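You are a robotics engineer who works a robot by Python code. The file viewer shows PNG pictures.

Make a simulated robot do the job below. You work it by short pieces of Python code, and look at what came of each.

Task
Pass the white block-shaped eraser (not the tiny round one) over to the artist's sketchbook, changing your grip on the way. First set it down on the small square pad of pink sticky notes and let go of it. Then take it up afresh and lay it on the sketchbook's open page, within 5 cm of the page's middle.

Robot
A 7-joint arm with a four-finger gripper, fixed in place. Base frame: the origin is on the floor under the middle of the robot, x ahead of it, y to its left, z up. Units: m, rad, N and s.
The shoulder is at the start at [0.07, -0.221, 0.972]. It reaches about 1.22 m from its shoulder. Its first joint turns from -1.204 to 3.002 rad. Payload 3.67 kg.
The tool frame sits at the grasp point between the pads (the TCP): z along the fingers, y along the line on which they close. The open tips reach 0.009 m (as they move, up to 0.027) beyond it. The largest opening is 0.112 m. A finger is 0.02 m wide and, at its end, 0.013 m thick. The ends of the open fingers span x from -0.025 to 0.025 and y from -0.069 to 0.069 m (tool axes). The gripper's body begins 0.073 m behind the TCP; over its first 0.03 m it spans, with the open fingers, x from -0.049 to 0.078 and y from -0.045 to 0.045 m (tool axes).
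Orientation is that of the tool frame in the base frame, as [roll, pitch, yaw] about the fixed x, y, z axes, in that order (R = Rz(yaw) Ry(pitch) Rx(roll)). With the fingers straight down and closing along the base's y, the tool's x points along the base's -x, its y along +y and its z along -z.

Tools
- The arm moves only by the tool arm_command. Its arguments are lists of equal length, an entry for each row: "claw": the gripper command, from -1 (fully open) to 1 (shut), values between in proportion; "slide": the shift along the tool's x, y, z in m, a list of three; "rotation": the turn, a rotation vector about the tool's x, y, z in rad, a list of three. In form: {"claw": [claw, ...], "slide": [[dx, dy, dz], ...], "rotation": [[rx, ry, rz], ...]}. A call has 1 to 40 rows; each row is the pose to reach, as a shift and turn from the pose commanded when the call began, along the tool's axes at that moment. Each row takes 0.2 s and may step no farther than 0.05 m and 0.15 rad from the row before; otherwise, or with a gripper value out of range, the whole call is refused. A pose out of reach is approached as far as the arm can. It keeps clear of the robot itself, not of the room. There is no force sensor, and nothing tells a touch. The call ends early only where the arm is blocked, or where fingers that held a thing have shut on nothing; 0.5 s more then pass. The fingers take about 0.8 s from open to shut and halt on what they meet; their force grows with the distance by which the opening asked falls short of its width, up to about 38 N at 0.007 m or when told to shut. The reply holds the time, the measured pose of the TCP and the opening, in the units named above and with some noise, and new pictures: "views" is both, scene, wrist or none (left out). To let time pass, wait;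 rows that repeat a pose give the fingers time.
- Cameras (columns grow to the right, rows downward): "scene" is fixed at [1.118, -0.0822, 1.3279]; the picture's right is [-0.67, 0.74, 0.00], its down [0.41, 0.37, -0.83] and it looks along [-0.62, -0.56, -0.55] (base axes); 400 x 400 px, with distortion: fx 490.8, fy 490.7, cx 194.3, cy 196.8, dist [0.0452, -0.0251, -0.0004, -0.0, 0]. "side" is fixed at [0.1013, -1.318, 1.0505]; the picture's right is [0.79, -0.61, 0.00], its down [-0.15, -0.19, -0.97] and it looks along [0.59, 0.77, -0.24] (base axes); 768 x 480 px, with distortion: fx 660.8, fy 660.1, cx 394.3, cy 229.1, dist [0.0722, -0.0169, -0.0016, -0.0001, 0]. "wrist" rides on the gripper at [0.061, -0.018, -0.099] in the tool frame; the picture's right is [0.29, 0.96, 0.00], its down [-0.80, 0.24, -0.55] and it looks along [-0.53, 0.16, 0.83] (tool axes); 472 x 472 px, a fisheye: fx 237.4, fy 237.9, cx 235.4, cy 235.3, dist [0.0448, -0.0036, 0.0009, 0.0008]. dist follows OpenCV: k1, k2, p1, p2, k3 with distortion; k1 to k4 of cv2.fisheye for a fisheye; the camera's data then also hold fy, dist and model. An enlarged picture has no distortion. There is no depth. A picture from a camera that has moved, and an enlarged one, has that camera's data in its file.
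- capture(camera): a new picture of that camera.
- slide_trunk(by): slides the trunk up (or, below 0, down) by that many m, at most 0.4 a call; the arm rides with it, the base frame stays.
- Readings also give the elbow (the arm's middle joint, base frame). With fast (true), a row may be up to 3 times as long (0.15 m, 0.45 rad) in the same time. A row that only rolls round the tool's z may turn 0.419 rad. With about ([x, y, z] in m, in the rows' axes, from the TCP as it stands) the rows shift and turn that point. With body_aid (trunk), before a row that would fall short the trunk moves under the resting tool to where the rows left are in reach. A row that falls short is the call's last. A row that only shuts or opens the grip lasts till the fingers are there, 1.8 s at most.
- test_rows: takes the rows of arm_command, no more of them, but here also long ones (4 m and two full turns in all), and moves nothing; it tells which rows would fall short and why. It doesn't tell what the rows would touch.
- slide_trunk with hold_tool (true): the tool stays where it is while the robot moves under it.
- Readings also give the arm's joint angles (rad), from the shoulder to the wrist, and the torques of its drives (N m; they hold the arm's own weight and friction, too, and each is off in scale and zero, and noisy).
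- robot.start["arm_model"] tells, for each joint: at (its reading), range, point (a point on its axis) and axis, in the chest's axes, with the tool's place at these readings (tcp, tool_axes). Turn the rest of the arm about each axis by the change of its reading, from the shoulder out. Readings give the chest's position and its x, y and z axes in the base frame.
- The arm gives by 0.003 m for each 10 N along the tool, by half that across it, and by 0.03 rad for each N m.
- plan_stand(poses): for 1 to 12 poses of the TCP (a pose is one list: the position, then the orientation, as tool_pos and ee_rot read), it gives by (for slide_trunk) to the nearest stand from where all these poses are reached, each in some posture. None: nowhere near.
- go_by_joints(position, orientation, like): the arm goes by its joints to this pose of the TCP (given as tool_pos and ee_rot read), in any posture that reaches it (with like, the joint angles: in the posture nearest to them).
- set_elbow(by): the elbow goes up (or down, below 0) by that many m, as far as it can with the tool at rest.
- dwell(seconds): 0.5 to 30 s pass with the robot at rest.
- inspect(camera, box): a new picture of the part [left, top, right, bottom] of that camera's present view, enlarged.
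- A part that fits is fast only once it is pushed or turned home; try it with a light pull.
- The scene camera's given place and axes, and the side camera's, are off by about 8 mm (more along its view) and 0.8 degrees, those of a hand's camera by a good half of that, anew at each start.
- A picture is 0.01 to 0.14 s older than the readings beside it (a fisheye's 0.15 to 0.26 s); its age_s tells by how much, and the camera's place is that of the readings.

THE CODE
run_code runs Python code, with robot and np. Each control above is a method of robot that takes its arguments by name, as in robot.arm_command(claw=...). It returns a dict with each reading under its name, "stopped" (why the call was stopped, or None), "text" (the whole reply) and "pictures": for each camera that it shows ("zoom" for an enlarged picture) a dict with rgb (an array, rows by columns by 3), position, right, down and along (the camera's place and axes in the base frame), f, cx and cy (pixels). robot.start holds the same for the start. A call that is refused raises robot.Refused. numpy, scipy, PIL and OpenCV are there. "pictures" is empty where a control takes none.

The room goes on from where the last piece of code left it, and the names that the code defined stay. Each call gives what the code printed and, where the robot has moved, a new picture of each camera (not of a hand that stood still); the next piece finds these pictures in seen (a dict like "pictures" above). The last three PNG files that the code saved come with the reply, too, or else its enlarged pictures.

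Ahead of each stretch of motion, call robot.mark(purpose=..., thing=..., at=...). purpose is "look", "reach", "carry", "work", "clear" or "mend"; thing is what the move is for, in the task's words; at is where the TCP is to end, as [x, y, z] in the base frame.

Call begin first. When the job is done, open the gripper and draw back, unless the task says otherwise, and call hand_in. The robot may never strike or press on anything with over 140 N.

Request:
begin()

```text
The code runs in /workdir/runs/start0.
time_s: 0.0
tool_pos: [0.6412, -0.302, 0.9927]
ee_rot: [3.141, -0.002, 3.142]
gripper_width: 0.1122
joint angles: [2.896, 0.065, -0.112, 1.946, -0.044, -0.944, -0.099]
joint torques: [30.24, -3.97, 2.69, -13.43, 0.04, -0.07, -0.34]
elbow: [0.23, -0.2597, 1.4642]
trunk travel left (down, up): [-0.42, 0.42]
chest position: [0.0002, -0.0004, 0.9715]
chest axes: [[1.0, 0.0002, -0.0001], [-0.0002, 1.0, 0.0003], [0.0001, -0.0003, 1.0]]
at 0 s; pictures: scene, wrist, side
```

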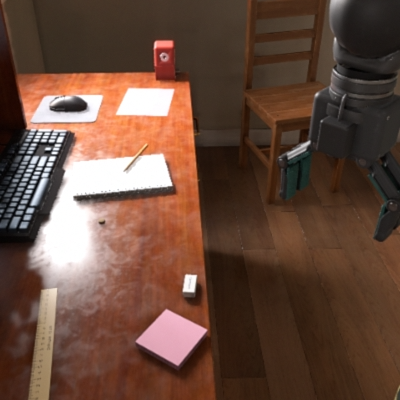

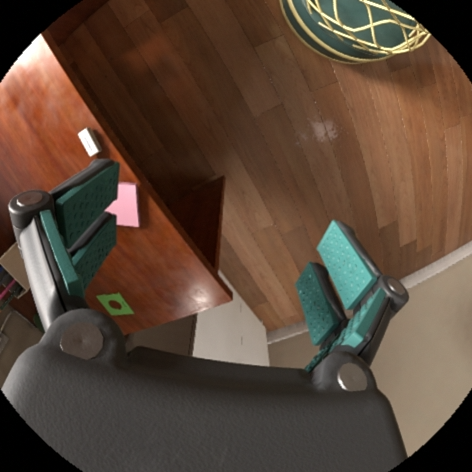

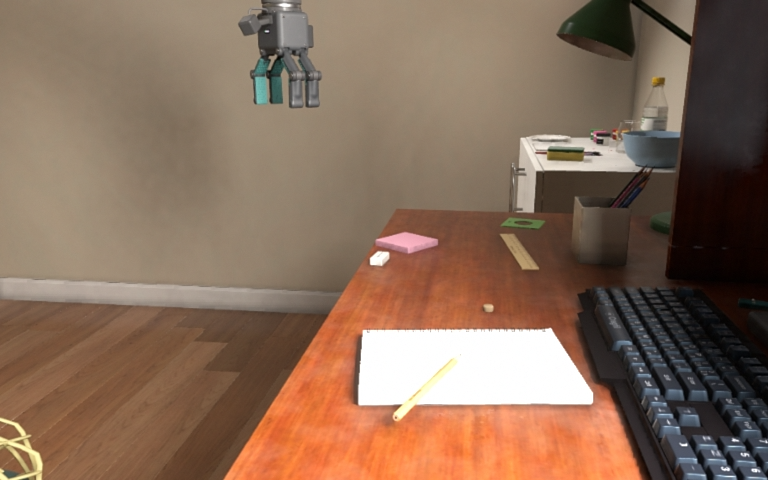

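```python
import cv2, json
from PIL import Image
print(robot.start.keys())
print(robot.start['arm_model'])
for k,v in robot.start['pictures'].items():
    print(k,{a:b for a,b in v.items() if a!='rgb'})
z1=robot.inspect(camera='scene',box=[120,260,230,370])
z2=robot.inspect(camera='side',box=[350,205,450,285])
z3=robot.inspect(camera='wrist',box=[60,110,160,240])
for z in (z1,z2,z3):
    print(z['text']); print({a:b for a,b in z['pictures']['zoom'].items() if a!='rgb'}, z['pictures']['zoom']['rgb'].shape)
```

```text
dict_keys(['stopped', 'text', 'time_s', 'tool_pos', 'ee_rot', 'gripper_width', 'joint angles', 'joint torques', 'elbow', 'trunk travel left (down, up)', 'chest position', 'chest axes', 'pictures', 'arm_model'])
{'at': [2.8962, 0.06475, -0.1124, 1.94587, -0.04363, -0.94492, -0.09948], 'range': [[-1.15192, 2.96706], [-0.40143, 2.56563], [-2.56563, 2.56563], [0.03491, 2.51327], [-2.86234, 2.86234], [-2.00713, 2.00713], [-3.00197, 3.00197]], 'point': [[0.0699, -0.1359, 0.0001], [0.0699, -0.2212, 0.0002], [0.1077, -0.2312, 0.1512], [0.2311, -0.2588, 0.4945], [0.3761, -0.2748, 0.4341], [0.6393, -0.3012, 0.243], [0.6393, -0.3012, 0.188]], 'axis': [[0.0, -1.0, 0.0003], [0.9701, -0.0001, -0.2429], [0.2424, -0.0644, 0.968], [0.1245, 0.9916, 0.0348], [0.8065, -0.0807, -0.5856], [-0.0992, -0.9951, 0.0005], [0.0001, -0.0005, -1.0]], 'slides': [False, False, False, False, False, False, False], 'tcp': [0.6394, -0.3013, 0.0215], 'tool_axes': [[-1.0, -0.0001, -0.0001], [-0.0001, 1.0, -0.0005], [0.0001, -0.0005, -1.0]]}
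scene {'position': array([ 1.118 , -0.0822,  1.3279]), 'right': array([-0.6707,  0.7418,  0.    ]), 'down': array([ 0.4086,  0.3694, -0.8346]), 'along': array([-0.6191, -0.5597, -0.5509]), 'f': 490.8, 'cx': 194.3, 'cy': 196.8, 'fy': 490.7, 'dist': array([ 0.0452, -0.0251, -0.0004, -0.    ,  0.    ]), 'model': 'radial', 'age_s': 0.104}
wrist {'position': array([ 0.5787, -0.32  ,  1.0903]), 'right': array([-0.289 ,  0.9573,  0.001 ]), 'down': array([0.7966, 0.2399, 0.5549]), 'along': array([ 0.5309,  0.1612, -0.832 ]), 'f': 237.4, 'cx': 235.4, 'cy': 235.3, 'fy': 237.9, 'dist': array([ 0.0448, -0.0036,  0.0009,  0.0008]), 'model': 'fisheye', 'age_s': 0.25}
side {'position': array([ 0.1013, -1.318 ,  1.0505]), 'right': array([ 0.7923, -0.6102,  0.    ]), 'down': array([-0.1468, -0.1907, -0.9706]), 'along': array([ 0.5922,  0.769 , -0.2406]), 'f': 660.8, 'cx': 394.3, 'cy': 229.1, 'fy': 660.1, 'dist': array([ 0.0722, -0.0169, -0.0016, -0.0001,  0.    ]), 'model': 'radial', 'age_s': 0.098}
3.64 times; it has an f, cx and cy of its own
{'position': array([ 1.118 , -0.0822,  1.3279]), 'right': array([-0.6707,  0.7418,  0.    ]), 'down': array([ 0.4086,  0.3694, -0.8346]), 'along': array([-0.6191, -0.5597, -0.5509]), 'f': 1787.3, 'cx': 269.9, 'cy': -228.9, 'age_s': 0.104} (400, 400, 3)
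6.00 times; it has an f, cx and cy of its own
{'position': array([ 0.1013, -1.318 ,  1.0505]), 'right': array([ 0.7923, -0.6102,  0.    ]), 'down': array([-0.1468, -0.1907, -0.9706]), 'along': array([ 0.5922,  0.769 , -0.2406]), 'f': 3962.7, 'cx': 349.7, 'cy': 144.4, 'age_s': 0.098} (480, 768, 3)
2.75 times; it has an f, cx and cy of its own
{'position': array([ 0.5787, -0.32  ,  1.0903]), 'right': array([-0.289 ,  0.9573,  0.001 ]), 'down': array([0.7966, 0.2399, 0.5549]), 'along': array([ 0.5309,  0.1612, -0.832 ]), 'f': 652.1, 'cx': 662.7, 'cy': 456.3, 'age_s': 0.25} (472, 472, 3)
at 0 s; pictures: 002_zoom.png, 003_zoom.png, 004_zoom.png
```

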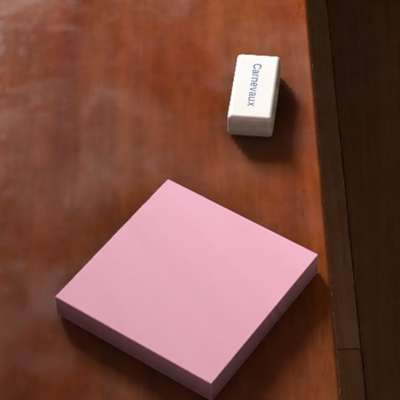

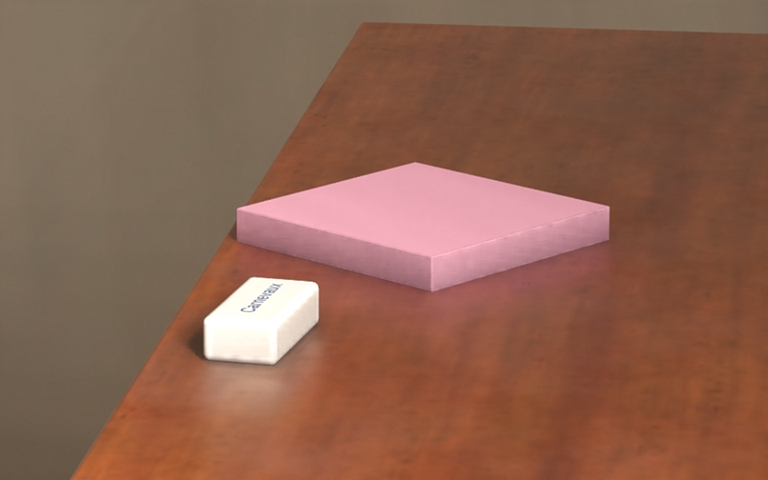

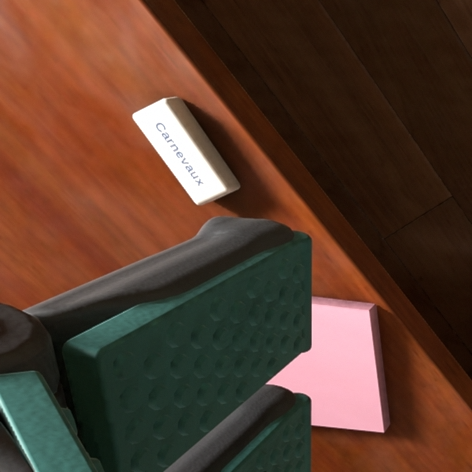

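```python
from scipy.spatial.transform import Rotation as Rot
def ray(c,uv):
    uv=np.array(uv,float)
    fy=c.get('fy',c['f'])
    if 'dist' in c:
        K=np.array([[c['f'],0,c['cx']],[0,fy,c['cy']],[0,0,1]])
        if c['model']=='fisheye':
            p=cv2.fisheye.undistortPoints(uv.reshape(1,1,2),K,np.array(c['dist'],float).reshape(4,1)).ravel()
        else:
            p=cv2.undistortPoints(uv.reshape(1,1,2),K,np.array(c['dist'],float)).ravel()
    else:
        p=np.array([(uv[0]-c['cx'])/c['f'],(uv[1]-c['cy'])/fy])
    d=p[0]*c['right']+p[1]*c['down']+c['along']
    return np.array(c['position']),d/np.linalg.norm(d)
def tri(*obs):
    A=np.zeros((3,3));b=np.zeros(3);rs=[]
    for c,uv in obs:
        o,d=ray(c,uv);M=np.eye(3)-np.outer(d,d);A+=M;b+=M@o;rs.append((M,o))
    p=np.linalg.solve(A,b)
    return p,[float(np.linalg.norm(M@(p-o))) for M,o in rs]
def onz(c,uv,z):
    o,d=ray(c,uv);return o+d*(z-o[2])/d[2]
def proj(c,P):
    P=np.atleast_2d(P)-c['position']
    Q=np.stack([P@c['right'],P@c['down'],P@c['along']],1)
    fy=c.get('fy',c['f'])
    K=np.array([[c['f'],0,c['cx']],[0,fy,c['cy']],[0,0,1]])
    if 'dist' in c and c['model']=='fisheye':
        return cv2.fisheye.projectPoints(Q.reshape(-1,1,3),np.zeros(3),np.zeros(3),K,np.array(c['dist'],float))[0].reshape(-1,2)
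    return cv2.projectPoints(Q.reshape(-1,1,3),np.zeros(3),np.zeros(3),K,np.array(c.get('dist',np.zeros(5)),float))[0].reshape(-1,2)
np.set_printoptions(precision=4,suppress=True)
S,D,W=[z['pictures']['zoom'] for z in (z1,z2,z3)]
def save(c,name,box=None,s=2):
    im=Image.fromarray(np.asarray(c['rgb']).astype(np.uint8))
    if box: im=im.crop(box)
    im.resize((im.width*s,im.height*s),Image.BICUBIC).save(name)
print('pad')
for o in [((S,(168,179.5)),(D,(431.5,257))),((S,(318,254.5)),(D,(237,208.5))),((S,(211,384)),(D,(415.5,162))),((S,(55,297.5)),(D,(609,207)))]:
    print(tri(*o))
print('eraser')
for o in [((S,(238,54)),(D,(275,324)),(W,(132,116))),((S,(279,56.5)),(D,(204,320)),(W,(166,97))),((S,(273,119)),(D,(252,277.5)),(W,(228,189))),((S,(228,116)),(D,(319,281.5)),(W,(197,205)))]:
    print(tri(*o),tri(*o[:2]))
z4=robot.inspect(camera='scene',box=[65,115,185,235])
z5=robot.inspect(camera='side',box=[340,295,610,445])
S2,D2=z4['pictures']['zoom'],z5['pictures']['zoom']
```

```text
pad
(array([ 0.7533, -0.4877,  0.7576]), [0.01262212464916466, 0.012622124649164434])
(array([ 0.7429, -0.4111,  0.7584]), [0.01248991868746442, 0.012489918687464166])
(array([ 0.8168, -0.4012,  0.7577]), [0.01241290403147182, 0.012412904031471614])
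(array([ 0.8273, -0.4779,  0.7567]), [0.012390605796408652, 0.012390605796408773])
eraser
(array([ 0.6764, -0.5244,  0.7631]), [0.01752390582421281, 0.009805066838445122, 0.010500306712392108]) (array([ 0.678 , -0.5167,  0.7598]), [0.012730051015882158, 0.012730051015882272])
(array([ 0.6646, -0.5094,  0.7627]), [0.017565866347152324, 0.00979564292251425, 0.010526441008286454]) (array([ 0.6668, -0.501 ,  0.7597]), [0.01266089905713276, 0.012660899057132843])
(array([ 0.697 , -0.4854,  0.7628]), [0.01866791213817669, 0.010222080384992583, 0.011086086530217096]) (array([ 0.6994, -0.4764,  0.7599]), [0.013395085415265634, 0.013395085415265701])
(array([ 0.7086, -0.5006,  0.763 ]), [0.01764249755604206, 0.009715391209776734, 0.010434450134310434]) (array([ 0.7105, -0.4926,  0.7599]), [0.012766992215863937, 0.012766992215863797])
at 0 s; pictures: 005_zoom.png, 006_zoom.png
```

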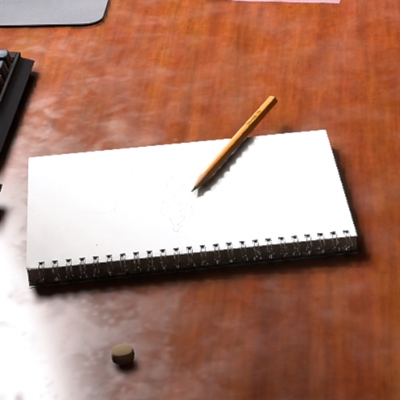

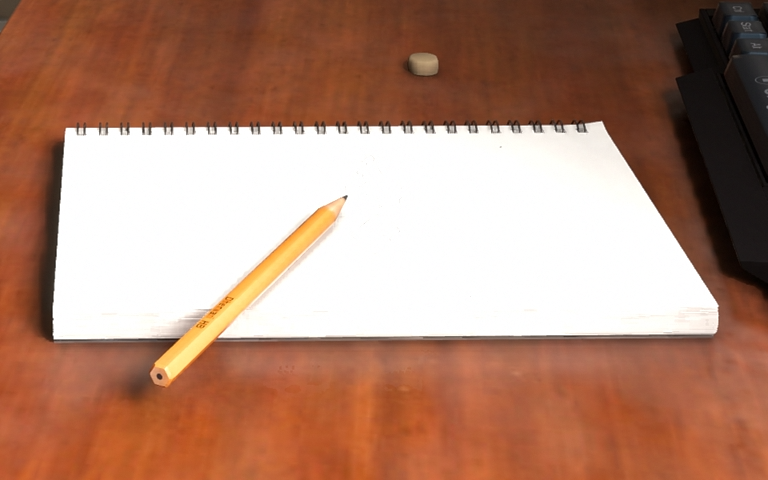

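```python
z6=robot.inspect(camera='scene',box=[270,125,400,255])
z7=robot.inspect(camera='side',box=[225,40,353,120])
z8=robot.inspect(camera='wrist',box=[85,200,245,360])
S3,D3,W3=[z['pictures']['zoom'] for z in (z6,z7,z8)]
p0=np.array(robot.start['tool_pos']);R0=Rot.from_euler('xyz',robot.start['ee_rot']).as_matrix()
tips=np.array([[x,y,0.009] for x in(-.025,.025) for y in (-.056,.056)])
for t in tips:
    P=p0+R0@t
    print(t,P,proj(S3,P),proj(D3,P),proj(robot.start['pictures']['wrist'],P))
```

```text
[-0.025 -0.056  0.009] [ 0.6662 -0.358   0.9836] [[  7.4841 222.7861]] [[508.6958 397.6004]] [[128.5404 237.7193]]
[-0.025  0.056  0.009] [ 0.6662 -0.246   0.9837] [[258.1903 334.3426]] [[313.7206 378.8714]] [[306.1763 279.3854]]
[ 0.025 -0.056  0.009] [ 0.6162 -0.358   0.9837] [[ 73.6487 175.2817]] [[345.438  404.2688]] [[135.225  153.8839]]
[0.025 0.056 0.009] [ 0.6162 -0.246   0.9838] [[318.2708 275.9813]] [[157.6863 384.5537]] [[345.7565 214.0425]]
at 0 s; pictures: 007_zoom.png, 008_zoom.png, 009_zoom.png
```

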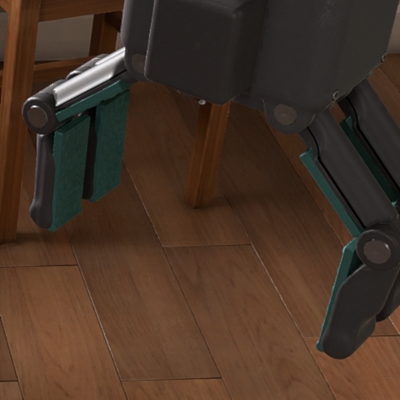

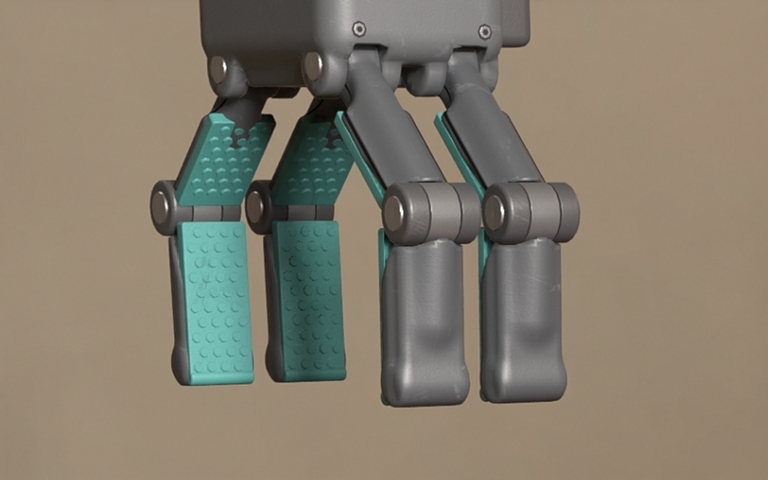

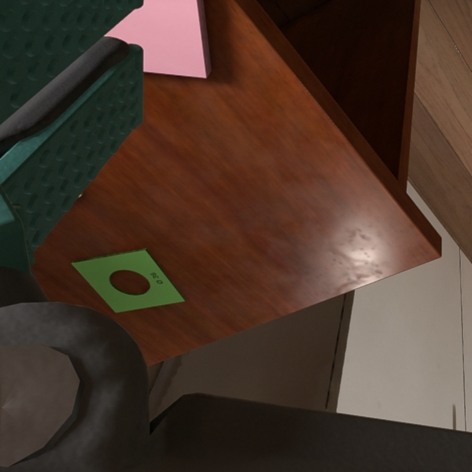

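```python
z9=robot.inspect(camera='wrist',box=[275,205,375,305])
z10=robot.inspect(camera='side',box=[470,205,590,280])
z11=robot.inspect(camera='scene',box=[10,270,110,370])
W4,D4,S4=[z['pictures']['zoom'] for z in (z9,z10,z11)]
```

```text
at 0 s; pictures: 010_zoom.png, 011_zoom.png, 012_zoom.png
```

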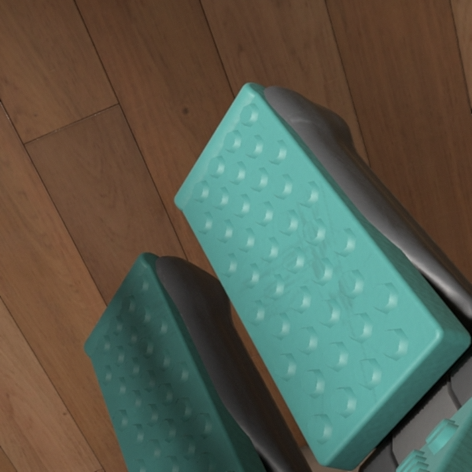

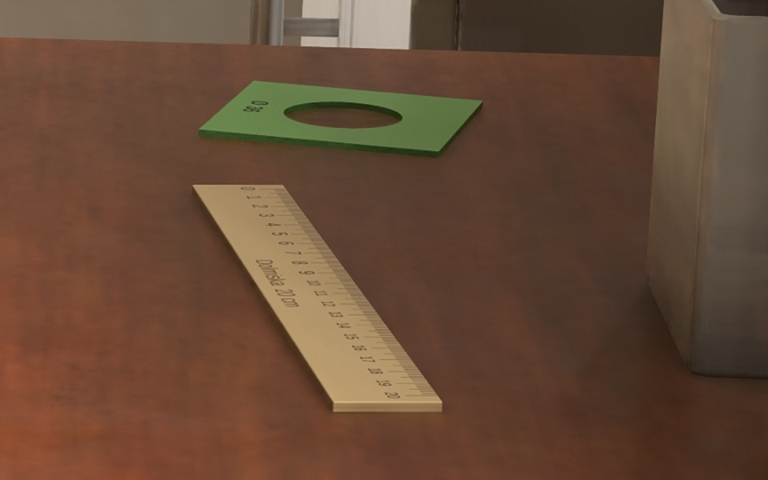

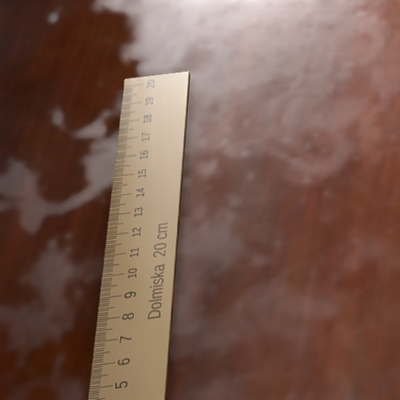

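```python
from scipy.optimize import least_squares
def corr(c,x):
    # x: translation (camera axes) and rotation (camera axes)
    B=np.stack([c['right'],c['down'],c['along']],1)
    B2=B@Rot.from_rotvec(x[3:6]).as_matrix()
    d=dict(c);d['position']=np.array(c['position'])+B@x[:3];d['right'],d['down'],d['along']=B2.T
    return d
pts={
'pad0':[('s',S,(168,179.5)),('d',D,(431.5,257))],
'pad1':[('s',S,(318,254.5)),('d',D,(237,208.5)),('w',W,(369,308))],
'pad2':[('s',S,(211,384)),('d',D,(415.5,162)),('w',W,(384,433))],
'pad3':[('s',S,(55,297.5)),('d',D,(609,207))],
'pad0b':[('d',D,(431.5,291))],
'pad1b':[('s',S,(317,273)),('d',D,(237,240)),('w',W,(376,304))],
'pad3b':[('s',S,(57,315)),('d',D,(609,239))],
'e0':[('s',S,(238,54)),('d',D,(275,324)),('w',W,(132,116))],
'e1':[('s',S,(279,56.5)),('d',D,(204,320)),('w',W,(166,97))],
'e2':[('s',S,(273,119)),('d',D,(252,277.5)),('w',W,(228,191))],
'e3':[('s',S,(228,116)),('d',D,(319,281.5)),('w',W,(197,205))],
'r0':[('s',S4,(189,72)),('d',D4,(333.5,403))],
'r1':[('s',S4,(124,78)),('d',D4,(442,403))],
'g0':[('w',W3,(146,249.5)),('d',D4,(199,130))],
'g1':[('w',W3,(186,301)),('d',D4,(253,81))],
'g2':[('w',W3,(115,313)),('d',D4,(482.5,100.5))],
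'g3':[('w',W3,(72,263)),('d',D4,(439,152))],
'dc':[('w',W3,(439,256)),('d',D,(362,22))],
'b0':[('s',S2,(357,235)),('d',D2,(65,128))],
'b1':[('s',S2,(26,269)),('d',D2,(603,122))],
'b2':[('s',S2,(28,157)),('d',D2,(718,306))],
'b3':[('s',S2,(326,129)),('d',D2,(54,311))],
'tip':[('s',S2,(192,191)),('d',D2,(347,196))],
'pend':[('s',S2,(273,98)),('d',D2,(160,376))],
'round':[('s',S2,(122.5,351)),('d',D2,(423.5,57))],
}
known=[('d',D3,(.025,.056,.009),(191,385)),('d',D3,(-.025,.056,.009),(346,380)),('d',D3,(.025,-.056,.009),(382,404)),('d',D3,(-.005,-.056,.009),(482,401)),('d',D3,(.005,.056,.009),(254,383)),
('s',S3,(.025,-.056,.009),(121,182)),('s',S3,(-.025,-.056,.009),(53,230)),('s',S3,(-.025,.056,.009),(317,349)),
('w',W4,(.025,.056,.009),(247,82)),('w',W4,(.005,.056,.009),(173,201)),('w',W4,(-.005,.056,.009),(143,252)),('w',W4,(-.025,.056,.009),(83,345)),
('w',W,(.025,-.056,.009),(312,235)),('w',W,(.005,-.056,.009),(312,349)),('w',W,(-.005,-.056,.009),(311,396))]
names=[k for k in pts if len(pts[k])>1]
def BA(pts,known,verbose=True):
    names=[k for k in pts if len(pts[k])>1]
    X0=np.concatenate([np.zeros(18)]+[tri(*[(c,uv) for _,c,uv in pts[k]])[0] for k in names])
    idx={'s':0,'d':6,'w':12}
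    def res(X,rep=False):
        r=[];P={k:X[18+3*i:21+3*i] for i,k in enumerate(names)}
        for n,i in idx.items():
            s=0.55 if n=='w' else 1
            r+=list(X[i:i+3]/(np.array([.006,.006,.009])*s))+list(X[i+3:i+6]/(np.radians(.6)*s))
        for k in names:
            for n,c,uv in pts[k]:
                e=(proj(corr(c,X[idx[n]:idx[n]+6]),P[k])[0]-uv)
                if rep: print(k,n,e)
                r+=list(e/(3 if k[0] in 'eb' else 1.5))
        for n,c,t,uv in known:
            e=(proj(corr(c,X[idx[n]:idx[n]+6]),p0+R0@np.array(t))[0]-uv)
            if rep: print(t,n,e)
            r+=list(e/5)
        for g in (['pad0','pad1','pad2','pad3'],['g0','g1','g2','g3'],['pad1b','pad3b','dc']):
            zs=np.array([P[k][2] for k in g]);r+=list((zs-zs.mean())/.0005)
        return np.array(r)
    sol=least_squares(res,X0,x_scale=0.01)
    if verbose: res(sol.x,True)
    X=sol.x
    cov=np.linalg.inv(sol.jac.T@sol.jac);sd=np.sqrt(np.diag(cov))
    P={k:X[18+3*i:21+3*i] for i,k in enumerate(names)}
    for i,k in enumerate(names): print(k,P[k],sd[18+3*i:21+3*i])
    C={n:X[i:i+6] for n,i in idx.items()}
    print(C,sol.cost)
    return P,C
P,C=BA(pts,known)
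```

```text
pad0 s [ 0.3071 -0.0117]
pad0 d [0.1966 0.0564]
pad1 s [-0.1019 -0.4283]
pad1 d [-0.4947  0.4008]
pad1 w [-0.3019  1.1563]
pad2 s [-0.3192  0.5087]
pad2 d [-0.0919 -0.2294]
pad2 w [-0.0613 -0.9345]
pad3 s [ 0.2359 -0.0822]
pad3 d [ 0.1797 -0.1796]
pad1b s [ 0.6255 -0.6849]
pad1b d [0.5935 0.4609]
pad1b w [0.5754 0.3585]
pad3b s [-0.199  -0.0303]
pad3b d [-0.1403 -0.0714]
e0 s [0.6326 0.8988]
e0 d [ 0.3784 -0.2905]
e0 w [-0.3572 -0.5388]
e1 s [0.7427 0.7846]
e1 d [ 0.0221 -0.0157]
e1 w [-0.8301  0.1486]
e2 s [-2.5081  0.4177]
e2 d [-0.8937 -0.5742]
e2 w [ 0.8468 -0.98  ]
e3 s [0.1277 0.4403]
e3 d [-0.0194 -0.1079]
e3 w [-0.3265 -0.1275]
r0 s [-0.4489 -0.1026]
r0 d [-0.2571  0.0752]
r1 s [0.4468 0.1251]
r1 d [ 0.2563 -0.0883]
g0 w [-0.3852  0.3652]
g0 d [-0.1365 -0.0827]
g1 w [-0.2308  0.1087]
g1 d [-0.065  -0.1453]
g2 w [ 0.7984 -0.6723]
g2 d [0.2419 0.2551]
g3 w [-0.1787  0.1772]
g3 d [-0.059  -0.0351]
dc w [ 0.0383 -0.1744]
dc d [ 0.0414 -0.1429]
b0 s [ 0.6645 -0.1507]
b0 d [0.4059 0.0654]
b1 s [-0.6475 -0.167 ]
b1 d [-0.4034  0.13  ]
b2 s [0.7712 0.2321]
b2 d [ 0.3455 -0.1264]
b3 s [-0.2492  0.053 ]
b3 d [-0.1099 -0.0162]
tip s [-0.1786 -0.0041]
tip d [-0.0943  0.0081]
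pend s [ 0.3209 -0.0405]
pend d [0.1266 0.0079]
round s [-0.5034 -0.0542]
round d [-0.3763  0.0641]
(0.025, 0.056, 0.009) d [ 1.1822 -0.2565]
(-0.025, 0.056, 0.009) d [ 1.5349 -0.4037]
(0.025, -0.056, 0.009) d [-1.4519  0.4238]
(-0.005, -0.056, 0.009) d [-2.8414 -0.2688]
(0.005, 0.056, 0.009) d [ 1.2721 -0.3468]
(0.025, -0.056, 0.009) s [-0.6514  1.5714]
(-0.025, -0.056, 0.009) s [0.8274 2.0656]
(-0.025, 0.056, 0.009) s [-2.799 -1.833]
(0.025, 0.056, 0.009) w [ 0.9178 -0.2148]
(0.005, 0.056, 0.009) w [ 0.9601 -0.486 ]
(-0.005, 0.056, 0.009) w [-1.7106  0.9623]
(-0.025, 0.056, 0.009) w [0.0118 1.5188]
(0.025, -0.056, 0.009) w [ 0.8987 -1.2078]
(0.005, -0.056, 0.009) w [ 0.3655 -2.1877]
(-0.005, -0.056, 0.009) w [ 1.1349 -0.2816]
pad0 [ 0.7503 -0.4982  0.7599] [0.0015 0.0017 0.0017]
pad1 [ 0.738  -0.4239  0.7599] [0.0013 0.0013 0.0017]
pad2 [ 0.813  -0.4114  0.76  ] [0.0016 0.0014 0.0017]
pad3 [ 0.8251 -0.486   0.7598] [0.0018 0.0018 0.0017]
pad1b [ 0.7388 -0.4232  0.7502] [0.0013 0.0013 0.0017]
pad3b [ 0.8255 -0.4857  0.7501] [0.0018 0.0018 0.0018]
e0 [ 0.6748 -0.5288  0.7615] [0.0014 0.0018 0.0018]
e1 [ 0.6629 -0.514   0.7611] [0.0014 0.0018 0.0017]
e2 [ 0.6957 -0.4894  0.7616] [0.0014 0.0017 0.0018]
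e3 [ 0.7071 -0.5043  0.7618] [0.0015 0.0018 0.0018]
r0 [ 0.8333 -0.6705  0.7526] [0.0022 0.0027 0.002 ]
r1 [ 0.8534 -0.6866  0.7529] [0.0023 0.0028 0.0021]
g0 [ 1.0144 -0.4532  0.7515] [0.0029 0.0022 0.0023]
g1 [ 1.077  -0.4166  0.7515] [0.0034 0.0023 0.0023]
g2 [ 1.1128 -0.4797  0.7517] [0.0036 0.0025 0.0024]
g3 [ 1.0508 -0.5155  0.7515] [0.0032 0.0024 0.0023]
dc [ 0.9508 -0.2056  0.7501] [0.0027 0.0023 0.0018]
b0 [ 0.4895 -0.7454  0.7622] [0.0026 0.0036 0.0023]
b1 [ 0.6598 -0.87    0.7634] [0.0029 0.004  0.0024]
b2 [ 0.5719 -0.9898  0.7622] [0.0034 0.0045 0.0027]
b3 [ 0.4022 -0.8652  0.762 ] [0.003  0.0042 0.0027]
tip [ 0.529  -0.8637  0.7657] [0.0025 0.0037 0.0022]
pend [ 0.4    -0.9231  0.7664] [0.0028 0.0041 0.0026]
round [ 0.6686 -0.7629  0.7568] [0.0021 0.0031 0.0021]
{'s': array([-0.0081, -0.0012,  0.0109,  0.0039, -0.0141, -0.0015]), 'd': array([-0.0039,  0.0017, -0.0003,  0.0019, -0.0043, -0.0033]), 'w': array([ 0.0071, -0.0032,  0.0001,  0.002 ,  0.0036,  0.002 ])} 10.065127770328273
at 0 s; pictures: none, as the robot has not moved
```

```python
def on_plane(c,uv,p,n):
    o,d=ray(c,uv);return o+d*((p-o)@n)/(d@n)
Dc=corr(D3,C['d'])
piv=[R0.T@(on_plane(Dc,uv,p0+R0@np.array([.029,0,0]),R0[:,0])-p0) for uv in [(218,69),(313,66),(158,207),(393,213)]]
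print(np.array(piv))
sd=corr(robot.start['pictures']['side'],C['d'])
for n,uv in dict(hutch=(667,277),cup=(575,263),kb0=(578,300),kb1=(645,478)).items(): print(n,onz(sd,uv,.75))
def Rpsi(deg):
    a=np.radians(deg);y=np.array([np.cos(a),np.sin(a),0]);z=np.array([0,0,-1.]);return np.stack([np.cross(y,z),y,z],1)
def claw(w): return float(np.clip(1-2*w/0.112,-1,1))
cmd={'p':p0.copy(),'R':Rpsi(90),'w':0.112}
def rows(path):
    return dict(claw=[claw(w) for p,R,w in path],slide=[(cmd['R'].T@(p-cmd['p'])).tolist() for p,R,w in path],rotation=[Rot.from_matrix(cmd['R'].T@R).as_rotvec().tolist() for p,R,w in path])
def run(path,views=None):
    kw=rows(path)
    if views: kw['views']=views
    r=robot.arm_command(**kw)
    cmd['p'],cmd['R'],cmd['w']=path[-1]
    print(r['text']);print('stopped',r['stopped'],'cmd',cmd['p'])
    return r
def bez(ctrl,n,psi0,psi1,w0,w1):
    from math import comb
    ctrl=np.array(ctrl);m=len(ctrl)-1
    t=np.linspace(0,1,400);B=sum(comb(m,i)*(t**i*(1-t)**(m-i))[:,None]*ctrl[i] for i in range(m+1))
    L=np.r_[0,np.cumsum(np.linalg.norm(np.diff(B,axis=0),axis=1))];L/=L[-1]
    out=[]
    for k in range(1,n+1):
        u=k/n;s=u*u*(3-2*u)
        out.append((np.array([np.interp(s,L,B[:,j]) for j in range(3)]),Rpsi(psi0+(psi1-psi0)*s),w0+(w1-w0)*s))
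    return out
E=np.mean([P['e%d'%i] for i in range(4)],0);PAD=np.mean([P['pad%d'%i] for i in range(4)],0);BK=np.mean([P['b%d'%i] for i in range(4)],0)
ax=(P['e3']-P['e0'])+(P['e2']-P['e1']);ea=np.degrees(np.arctan2(ax[1],ax[0]));print(E,ea,PAD,BK)
pre=np.array([E[0],E[1],0.835])
path1=bez([p0,[E[0],E[1],0.93],pre],11,90,ea+90,0.112,0.05)
print(robot.test_rows(**rows(path1))['text'])
print(robot.test_rows(**rows([(pre,Rpsi(ea+90),.05),(np.r_[E[:2],.779],Rpsi(ea+90),.05),(np.r_[PAD[:2],.79],Rpsi(ea+90),.05),(np.r_[PAD[:2],.85],Rpsi(ea+45),.05),(np.r_[PAD[:2],.79],Rpsi(ea),.05),(np.array([.66,-.67,.88]),Rpsi(45),.05),(np.array([.551,-.882,.79]),Rpsi(54),.05)]))['text'])
```

```text
[[ 0.029   0.0233 -0.0783]
 [ 0.029  -0.0323 -0.0783]
 [ 0.029   0.0648 -0.0408]
 [ 0.029  -0.0733 -0.0409]]
hutch [ 0.975 -0.82   0.75 ]
cup [ 0.9265 -0.696   0.75  ]
kb0 [ 0.7915 -0.8057  0.75  ]
kb1 [ 0.5138 -1.0789  0.75  ]
[ 0.6851 -0.5091  0.7615] 36.970028869493525 [ 0.7816 -0.4549  0.7599] [ 0.5308 -0.8676  0.7625]
every row is in reach
every row is in reach
at 0 s; pictures: scene, wrist, side
```

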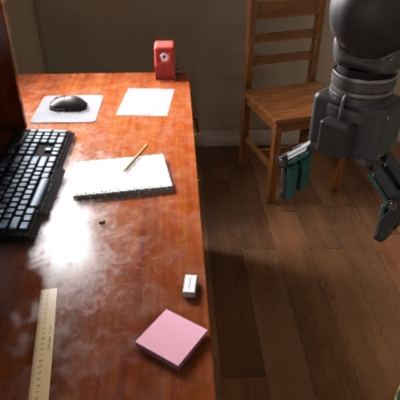

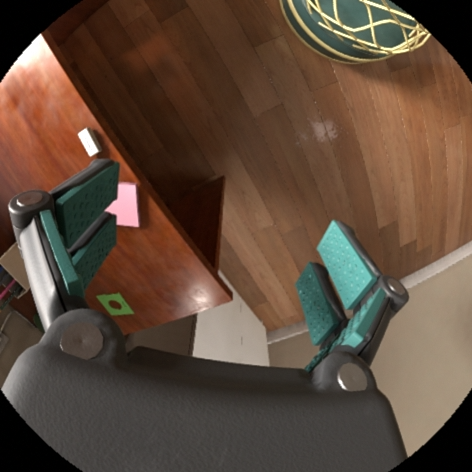

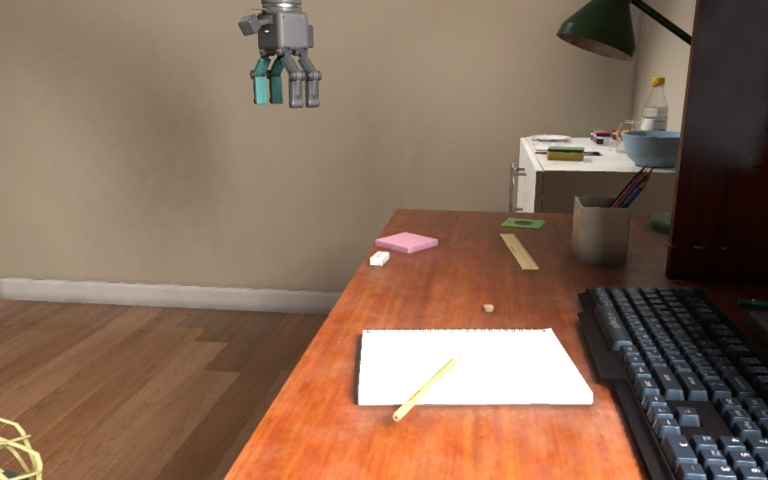

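```python
pre=np.array([E[0],E[1],0.825])
path1=bez([p0,[E[0],E[1],0.93],pre],11,90,ea+90,0.112,0.05)
robot.mark(purpose='reach',thing='white block-shaped eraser',at=[float(E[0]),float(E[1]),0.780])
r=run(path1)
```

```text
time_s: 2.7
tool_pos: [0.6844, -0.5081, 0.825]
ee_rot: [-3.139, -0.001, -2.496]
gripper_width: 0.0517
joint angles: [2.644, 0.461, -0.19, 1.796, -0.428, -0.787, -0.737]
joint torques: [38.48, -19.93, 7.12, -9.99, 0.02, -0.11, -0.31]
elbow: [0.3203, -0.4575, 1.3626]
joints allow a turn about the tool's z of: [4.887, -2.793]
trunk travel left (down, up): [-0.42, 0.42]
chest position: [0.0004, -0.0007, 0.9715]
chest axes: [[1.0, -0.0001, -0.0004], [0.0001, 1.0, 0.0006], [0.0004, -0.0006, 1.0]]
stopped None cmd [ 0.6851 -0.5091  0.825 ]
at 3 s; pictures: scene, wrist, side
```

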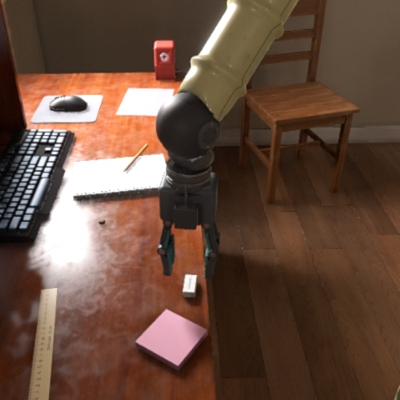

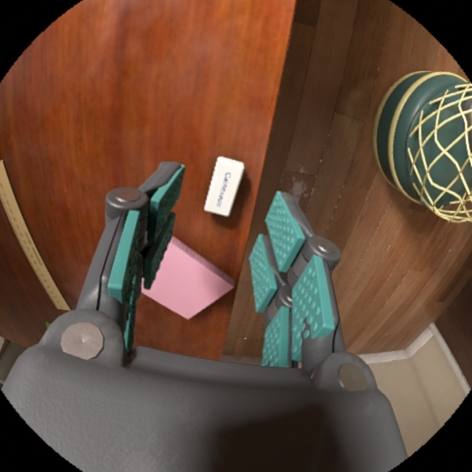

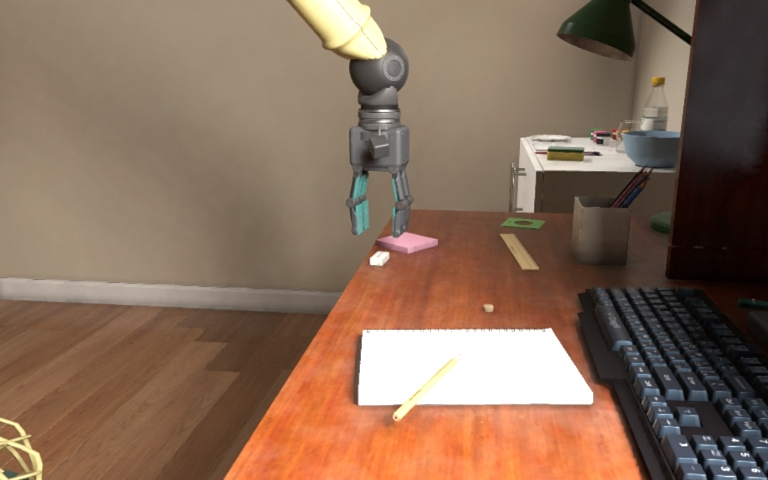

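```python
za=robot.inspect(camera='wrist',box=[165,145,305,285])
zb=robot.inspect(camera='side',box=[330,200,458,280])
zc=robot.inspect(camera='scene',box=[150,235,230,315])
Wa,Db,Sc=[z['pictures']['zoom'] for z in (za,zb,zc)]
p1=np.array(r['tool_pos']);R1=Rot.from_euler('xyz',r['ee_rot']).as_matrix()
EP=np.array([P['e%d'%i] for i in range(4)])
print(proj(corr(Wa,C['w']),EP))
for t in [(x,y,.0262) for x in(-.025,.025) for y in (-.0258,.0258)]:
    Q=p1+R1@np.array(t);print(t,proj(corr(Wa,C['w']),Q),proj(corr(Db,C['d']),Q),proj(corr(Sc,C['s']),Q))
print(proj(corr(seen['wrist'],C['w']),np.array([P['pad1'],P['pad2']])))
```

```text
[[177.2139  68.2968]
 [263.4508  90.6331]
 [211.684  250.5697]
 [135.982  231.8061]]
(-0.025, -0.0258, 0.0262) [[ 35.601  319.2847]] [[415.3171 175.9214]] [[111.8108 204.0853]]
(-0.025, 0.0258, 0.0262) [[281.6068 376.933 ]] [[229.0891 163.5226]] [[276.0824 215.1206]]
(0.025, -0.0258, 0.0262) [[80.0974 77.7333]] [[363.0386 221.2852]] [[132.8733 101.1003]]
(0.025, 0.0258, 0.0262) [[373.1561 162.7148]] [[168.91   207.7061]] [[288.7866 110.9901]]
[[233.7301 287.2028]
 [187.2213 319.6934]]
at 3 s; pictures: 018_zoom.png, 019_zoom.png, 020_zoom.png
```

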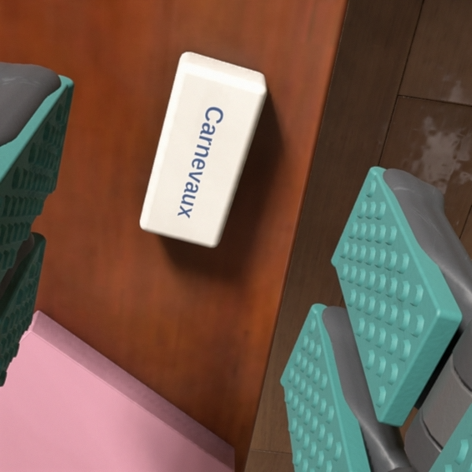

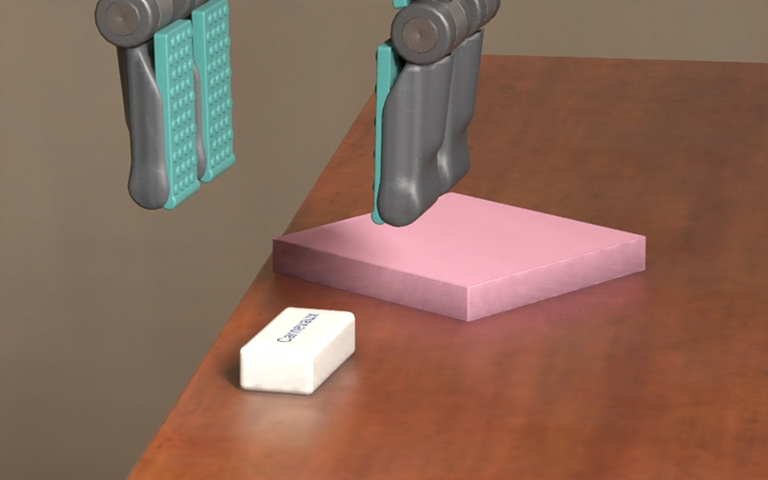

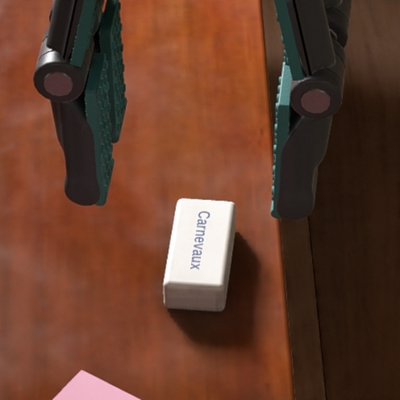

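```python
psi1=ea+90
g1=np.array([E[0],E[1],0.780])
path=bez([pre,g1],4,psi1,psi1,0.05,0.042)+[(g1,Rpsi(psi1),0.014)]
r=run(path)
zb=robot.inspect(camera='side',box=[330,200,458,280])
```

```text
time_s: 5.0
tool_pos: [0.6833, -0.5077, 0.7793]
ee_rot: [3.14, 0.001, -2.495]
gripper_width: 0.02
joint angles: [2.58, 0.471, -0.187, 1.806, -0.436, -0.717, -0.731]
joint torques: [38.43, -18.98, 6.03, -9.37, -0.21, 0.25, -0.47]
elbow: [0.3473, -0.4644, 1.3419]
joints allow a turn about the tool's z of: [4.887, -2.793]
trunk travel left (down, up): [-0.42, 0.42]
chest position: [0.0002, -0.0006, 0.9715]
chest axes: [[1.0, 0.0, -0.0001], [0.0, 1.0, 0.0005], [0.0001, -0.0005, 1.0]]
stopped None cmd [ 0.6851 -0.5091  0.78  ]
at 5 s; pictures: scene, wrist, side, 022_zoom.png
```

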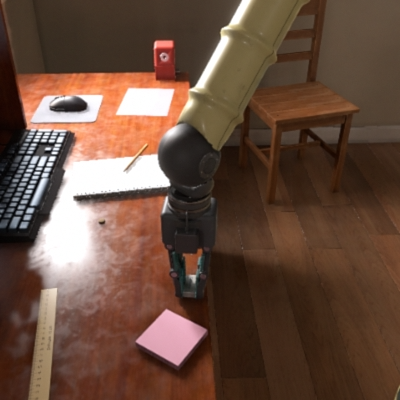

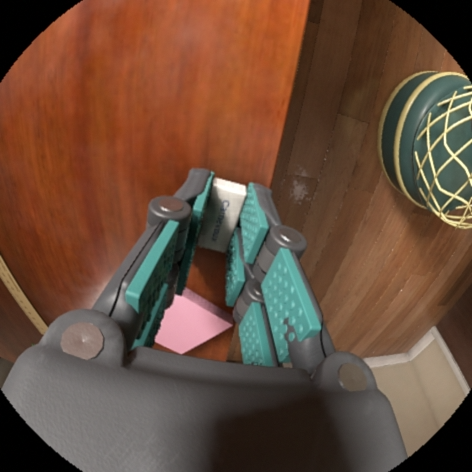

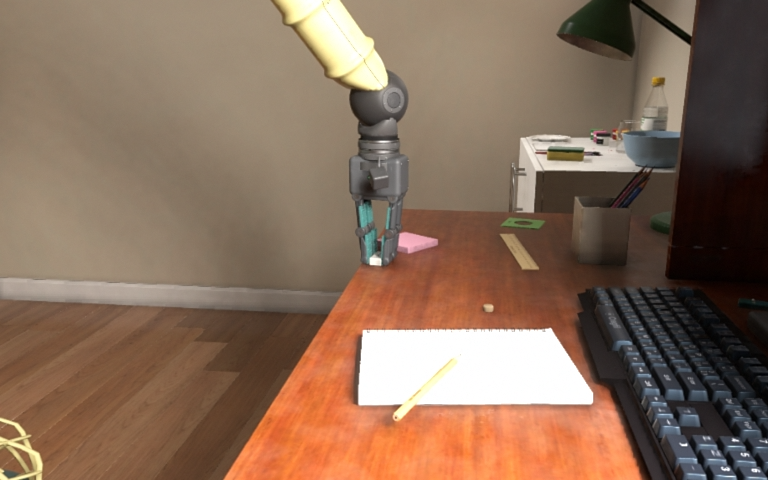

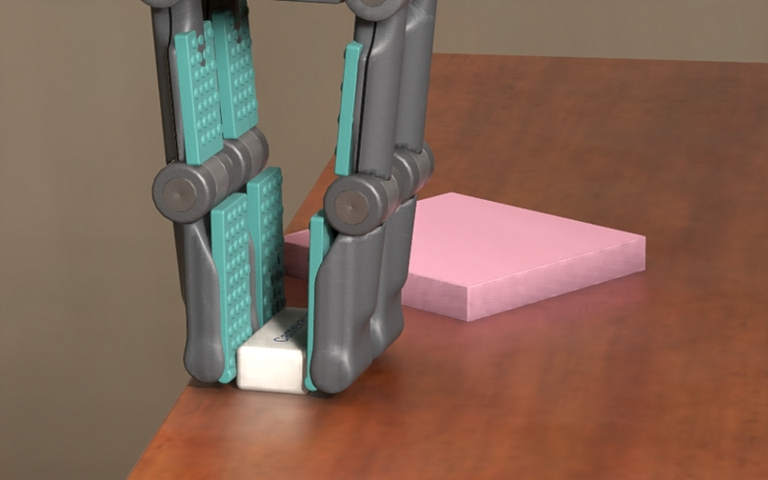

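```python
s1=np.array([PAD[0],PAD[1],0.7902])
robot.mark(purpose='carry',thing='white block-shaped eraser onto the pad of pink sticky notes',at=s1.tolist())
path=bez([g1,g1+[0,0,.07],s1+[0,0,.065],s1+[0,0,.03],s1],11,psi1,psi1,0.014,0.014)
r=run(path)
zb=robot.inspect(camera='side',box=[345,190,473,270])
zc=robot.inspect(camera='scene',box=[130,295,215,380])
```

```text
time_s: 7.7
tool_pos: [0.7808, -0.4552, 0.7904]
ee_rot: [3.14, 0.001, -2.495]
gripper_width: 0.02
joint angles: [2.44, 0.393, -0.054, 1.6, -0.356, -0.822, -0.7]
joint torques: [46.28, -14.72, 7.58, -12.1, -0.03, -0.14, -0.36]
elbow: [0.4077, -0.4225, 1.3152]
joints allow a turn about the tool's z of: [4.712, -2.793]
trunk travel left (down, up): [-0.42, 0.42]
chest position: [0.0003, -0.0007, 0.9715]
chest axes: [[1.0, 0.0001, -0.0002], [-0.0001, 1.0, 0.0006], [0.0002, -0.0006, 1.0]]
stopped None cmd [ 0.7816 -0.4549  0.7902]
at 8 s; pictures: scene, wrist, side, 025_zoom.png, 026_zoom.png
```

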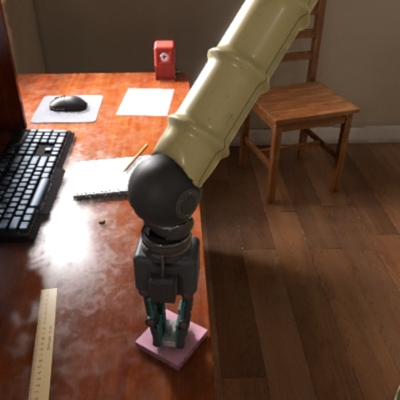

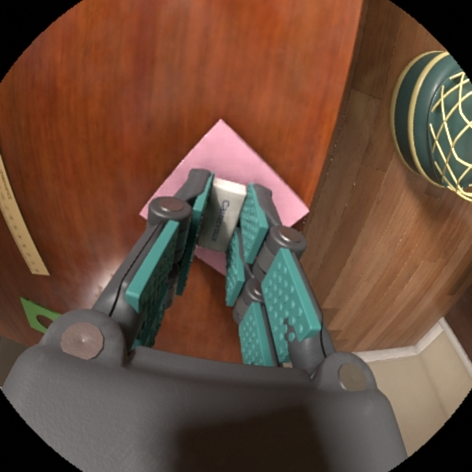

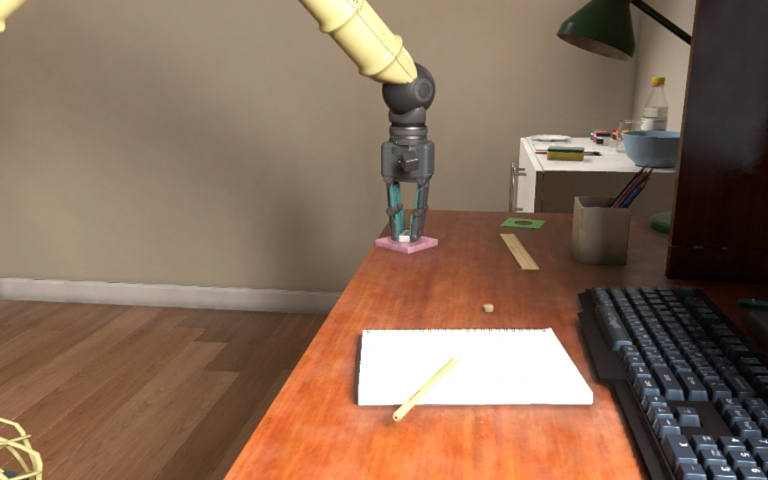

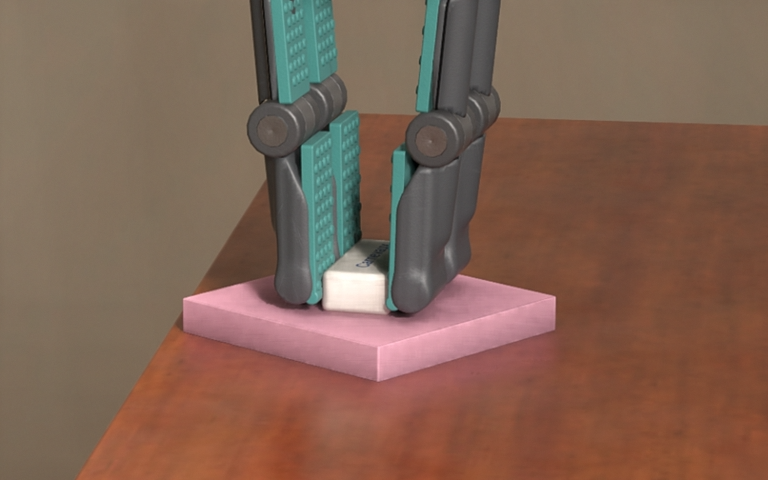

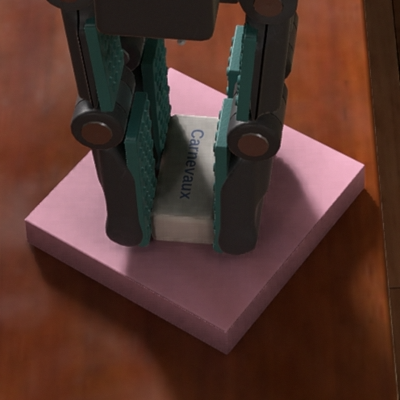

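```python
top=np.array([PAD[0],PAD[1],0.865])
robot.mark(purpose='clear',thing='white block-shaped eraser on the pad of pink sticky notes',at=top.tolist())
s1b=s1-[0,0,.0008]
path=[(s1b,Rpsi(psi1),0.038)]
zs=[.795,.807,.822,.836,.848,.857,.863,.865]
dps=[0,1.5,8,16.3,24.6,32.9,41,46]
ws=[.044,.052,.06,.066,.066,.066,.066,.066]
path+=[(np.array([PAD[0],PAD[1],z]),Rpsi(psi1-d),w) for z,d,w in zip(zs,dps,ws)]
r=run(path)
za=robot.inspect(camera='wrist',box=[170,110,280,220])
zb=robot.inspect(camera='side',box=[345,190,473,270])
zc=robot.inspect(camera='scene',box=[130,295,215,380])
Wa,Db,Sc=[z['pictures']['zoom'] for z in (za,zb,zc)]
EP2=EP+(PAD-E)*[1,1,0]+[0,0,.01]
for c,n in ((Wa,'w'),(Db,'d'),(Sc,'s')): print(proj(corr(c,C[n]),EP2))
```

```text
time_s: 10.2
tool_pos: [0.7808, -0.4552, 0.8658]
ee_rot: [3.141, -0.001, 2.986]
gripper_width: 0.0659
joint angles: [2.51, 0.239, -0.204, 1.576, -0.089, -0.902, -0.096]
joint torques: [45.24, -11.18, 2.52, -11.48, 0.01, -0.26, -0.49]
elbow: [0.3948, -0.3499, 1.3581]
joints allow a turn about the tool's z of: [3.84, -3.491]
trunk travel left (down, up): [-0.42, 0.42]
chest position: [0.0004, -0.0004, 0.9713]
chest axes: [[1.0, -0.0001, -0.0003], [0.0001, 1.0, 0.0003], [0.0003, -0.0003, 1.0]]
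stopped None cmd [ 0.7816 -0.4549  0.865 ]
[[164.4698 246.1431]
 [240.6427 197.5489]
 [331.9504 361.8653]
 [260.2773 399.8054]]
[[384.2563 277.5188]
 [318.3951 274.6642]
 [355.9974 239.6664]
 [418.8591 243.2221]]
[[174.6488 115.4539]
 [234.7603 119.2278]
 [217.1472 221.1347]
 [154.9206 216.2708]]
at 10 s; pictures: scene, wrist, side, 029_zoom.png, 030_zoom.png, 031_zoom.png
```

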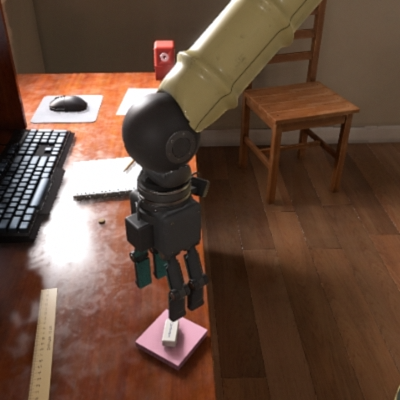

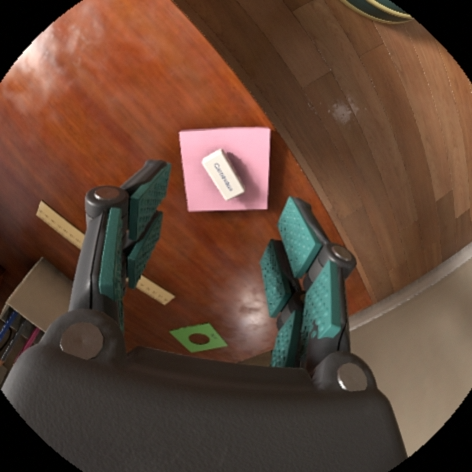

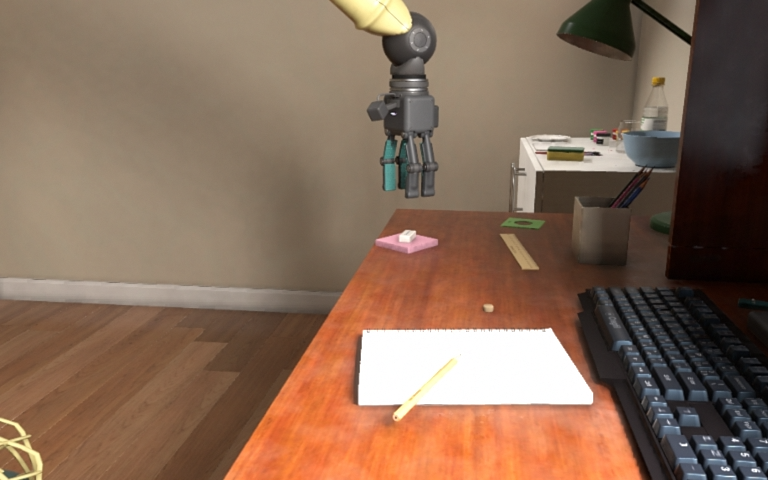

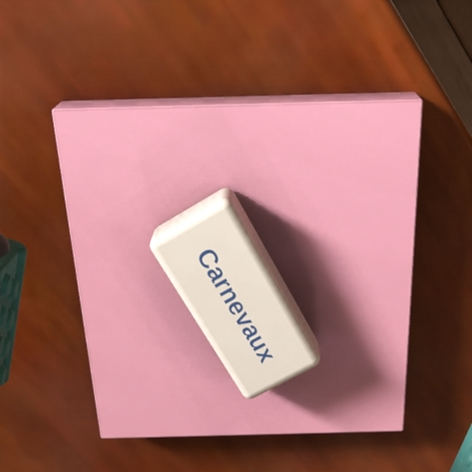

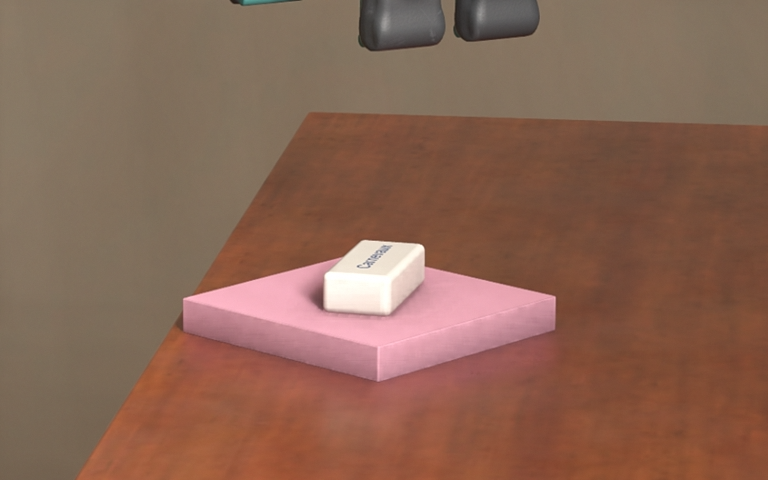

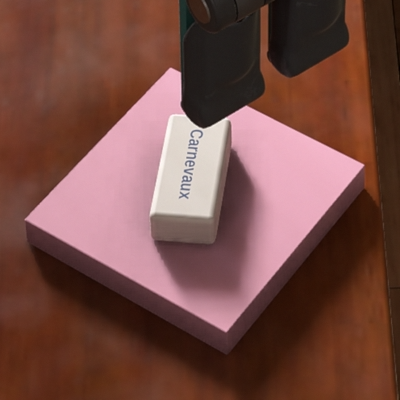

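```python
g2=np.array([PAD[0],PAD[1],0.7895])
robot.mark(purpose='reach',thing='white block-shaped eraser',at=g2.tolist())
zs=[.862,.854,.842,.828,.814,.802,.793,.7895]
dps=[51,59.3,67.6,75.9,84,89,90,90]
ws=[.066]*6+[.060,.060]
path=[(np.array([PAD[0],PAD[1],z]),Rpsi(psi1-d),w) for z,d,w in zip(zs,dps,ws)]
r=run(path)
za=robot.inspect(camera='wrist',box=[150,150,300,300])
zb=robot.inspect(camera='side',box=[345,190,473,270])
zc=robot.inspect(camera='scene',box=[130,295,215,380])
Wa,Db,Sc=[z['pictures']['zoom'] for z in (za,zb,zc)]
```

```text
time_s: 12.6
tool_pos: [0.7794, -0.4547, 0.7897]
ee_rot: [3.136, -0.001, 2.22]
gripper_width: 0.0601
joint angles: [2.391, 0.127, -0.328, 1.607, 0.19, -0.791, 0.463]
joint torques: [49.2, -9.43, -1.55, -11.61, 0.07, -0.02, -0.37]
elbow: [0.4438, -0.2988, 1.3224]
joints allow a turn about the tool's z of: [3.142, -4.363]
trunk travel left (down, up): [-0.42, 0.42]
chest position: [0.0003, -0.0006, 0.9713]
chest axes: [[1.0, 0.0, -0.0002], [0.0, 1.0, 0.0005], [0.0002, -0.0005, 1.0]]
stopped None cmd [ 0.7816 -0.4549  0.7895]
at 13 s; pictures: scene, wrist, side, 034_zoom.png, 035_zoom.png, 036_zoom.png
```

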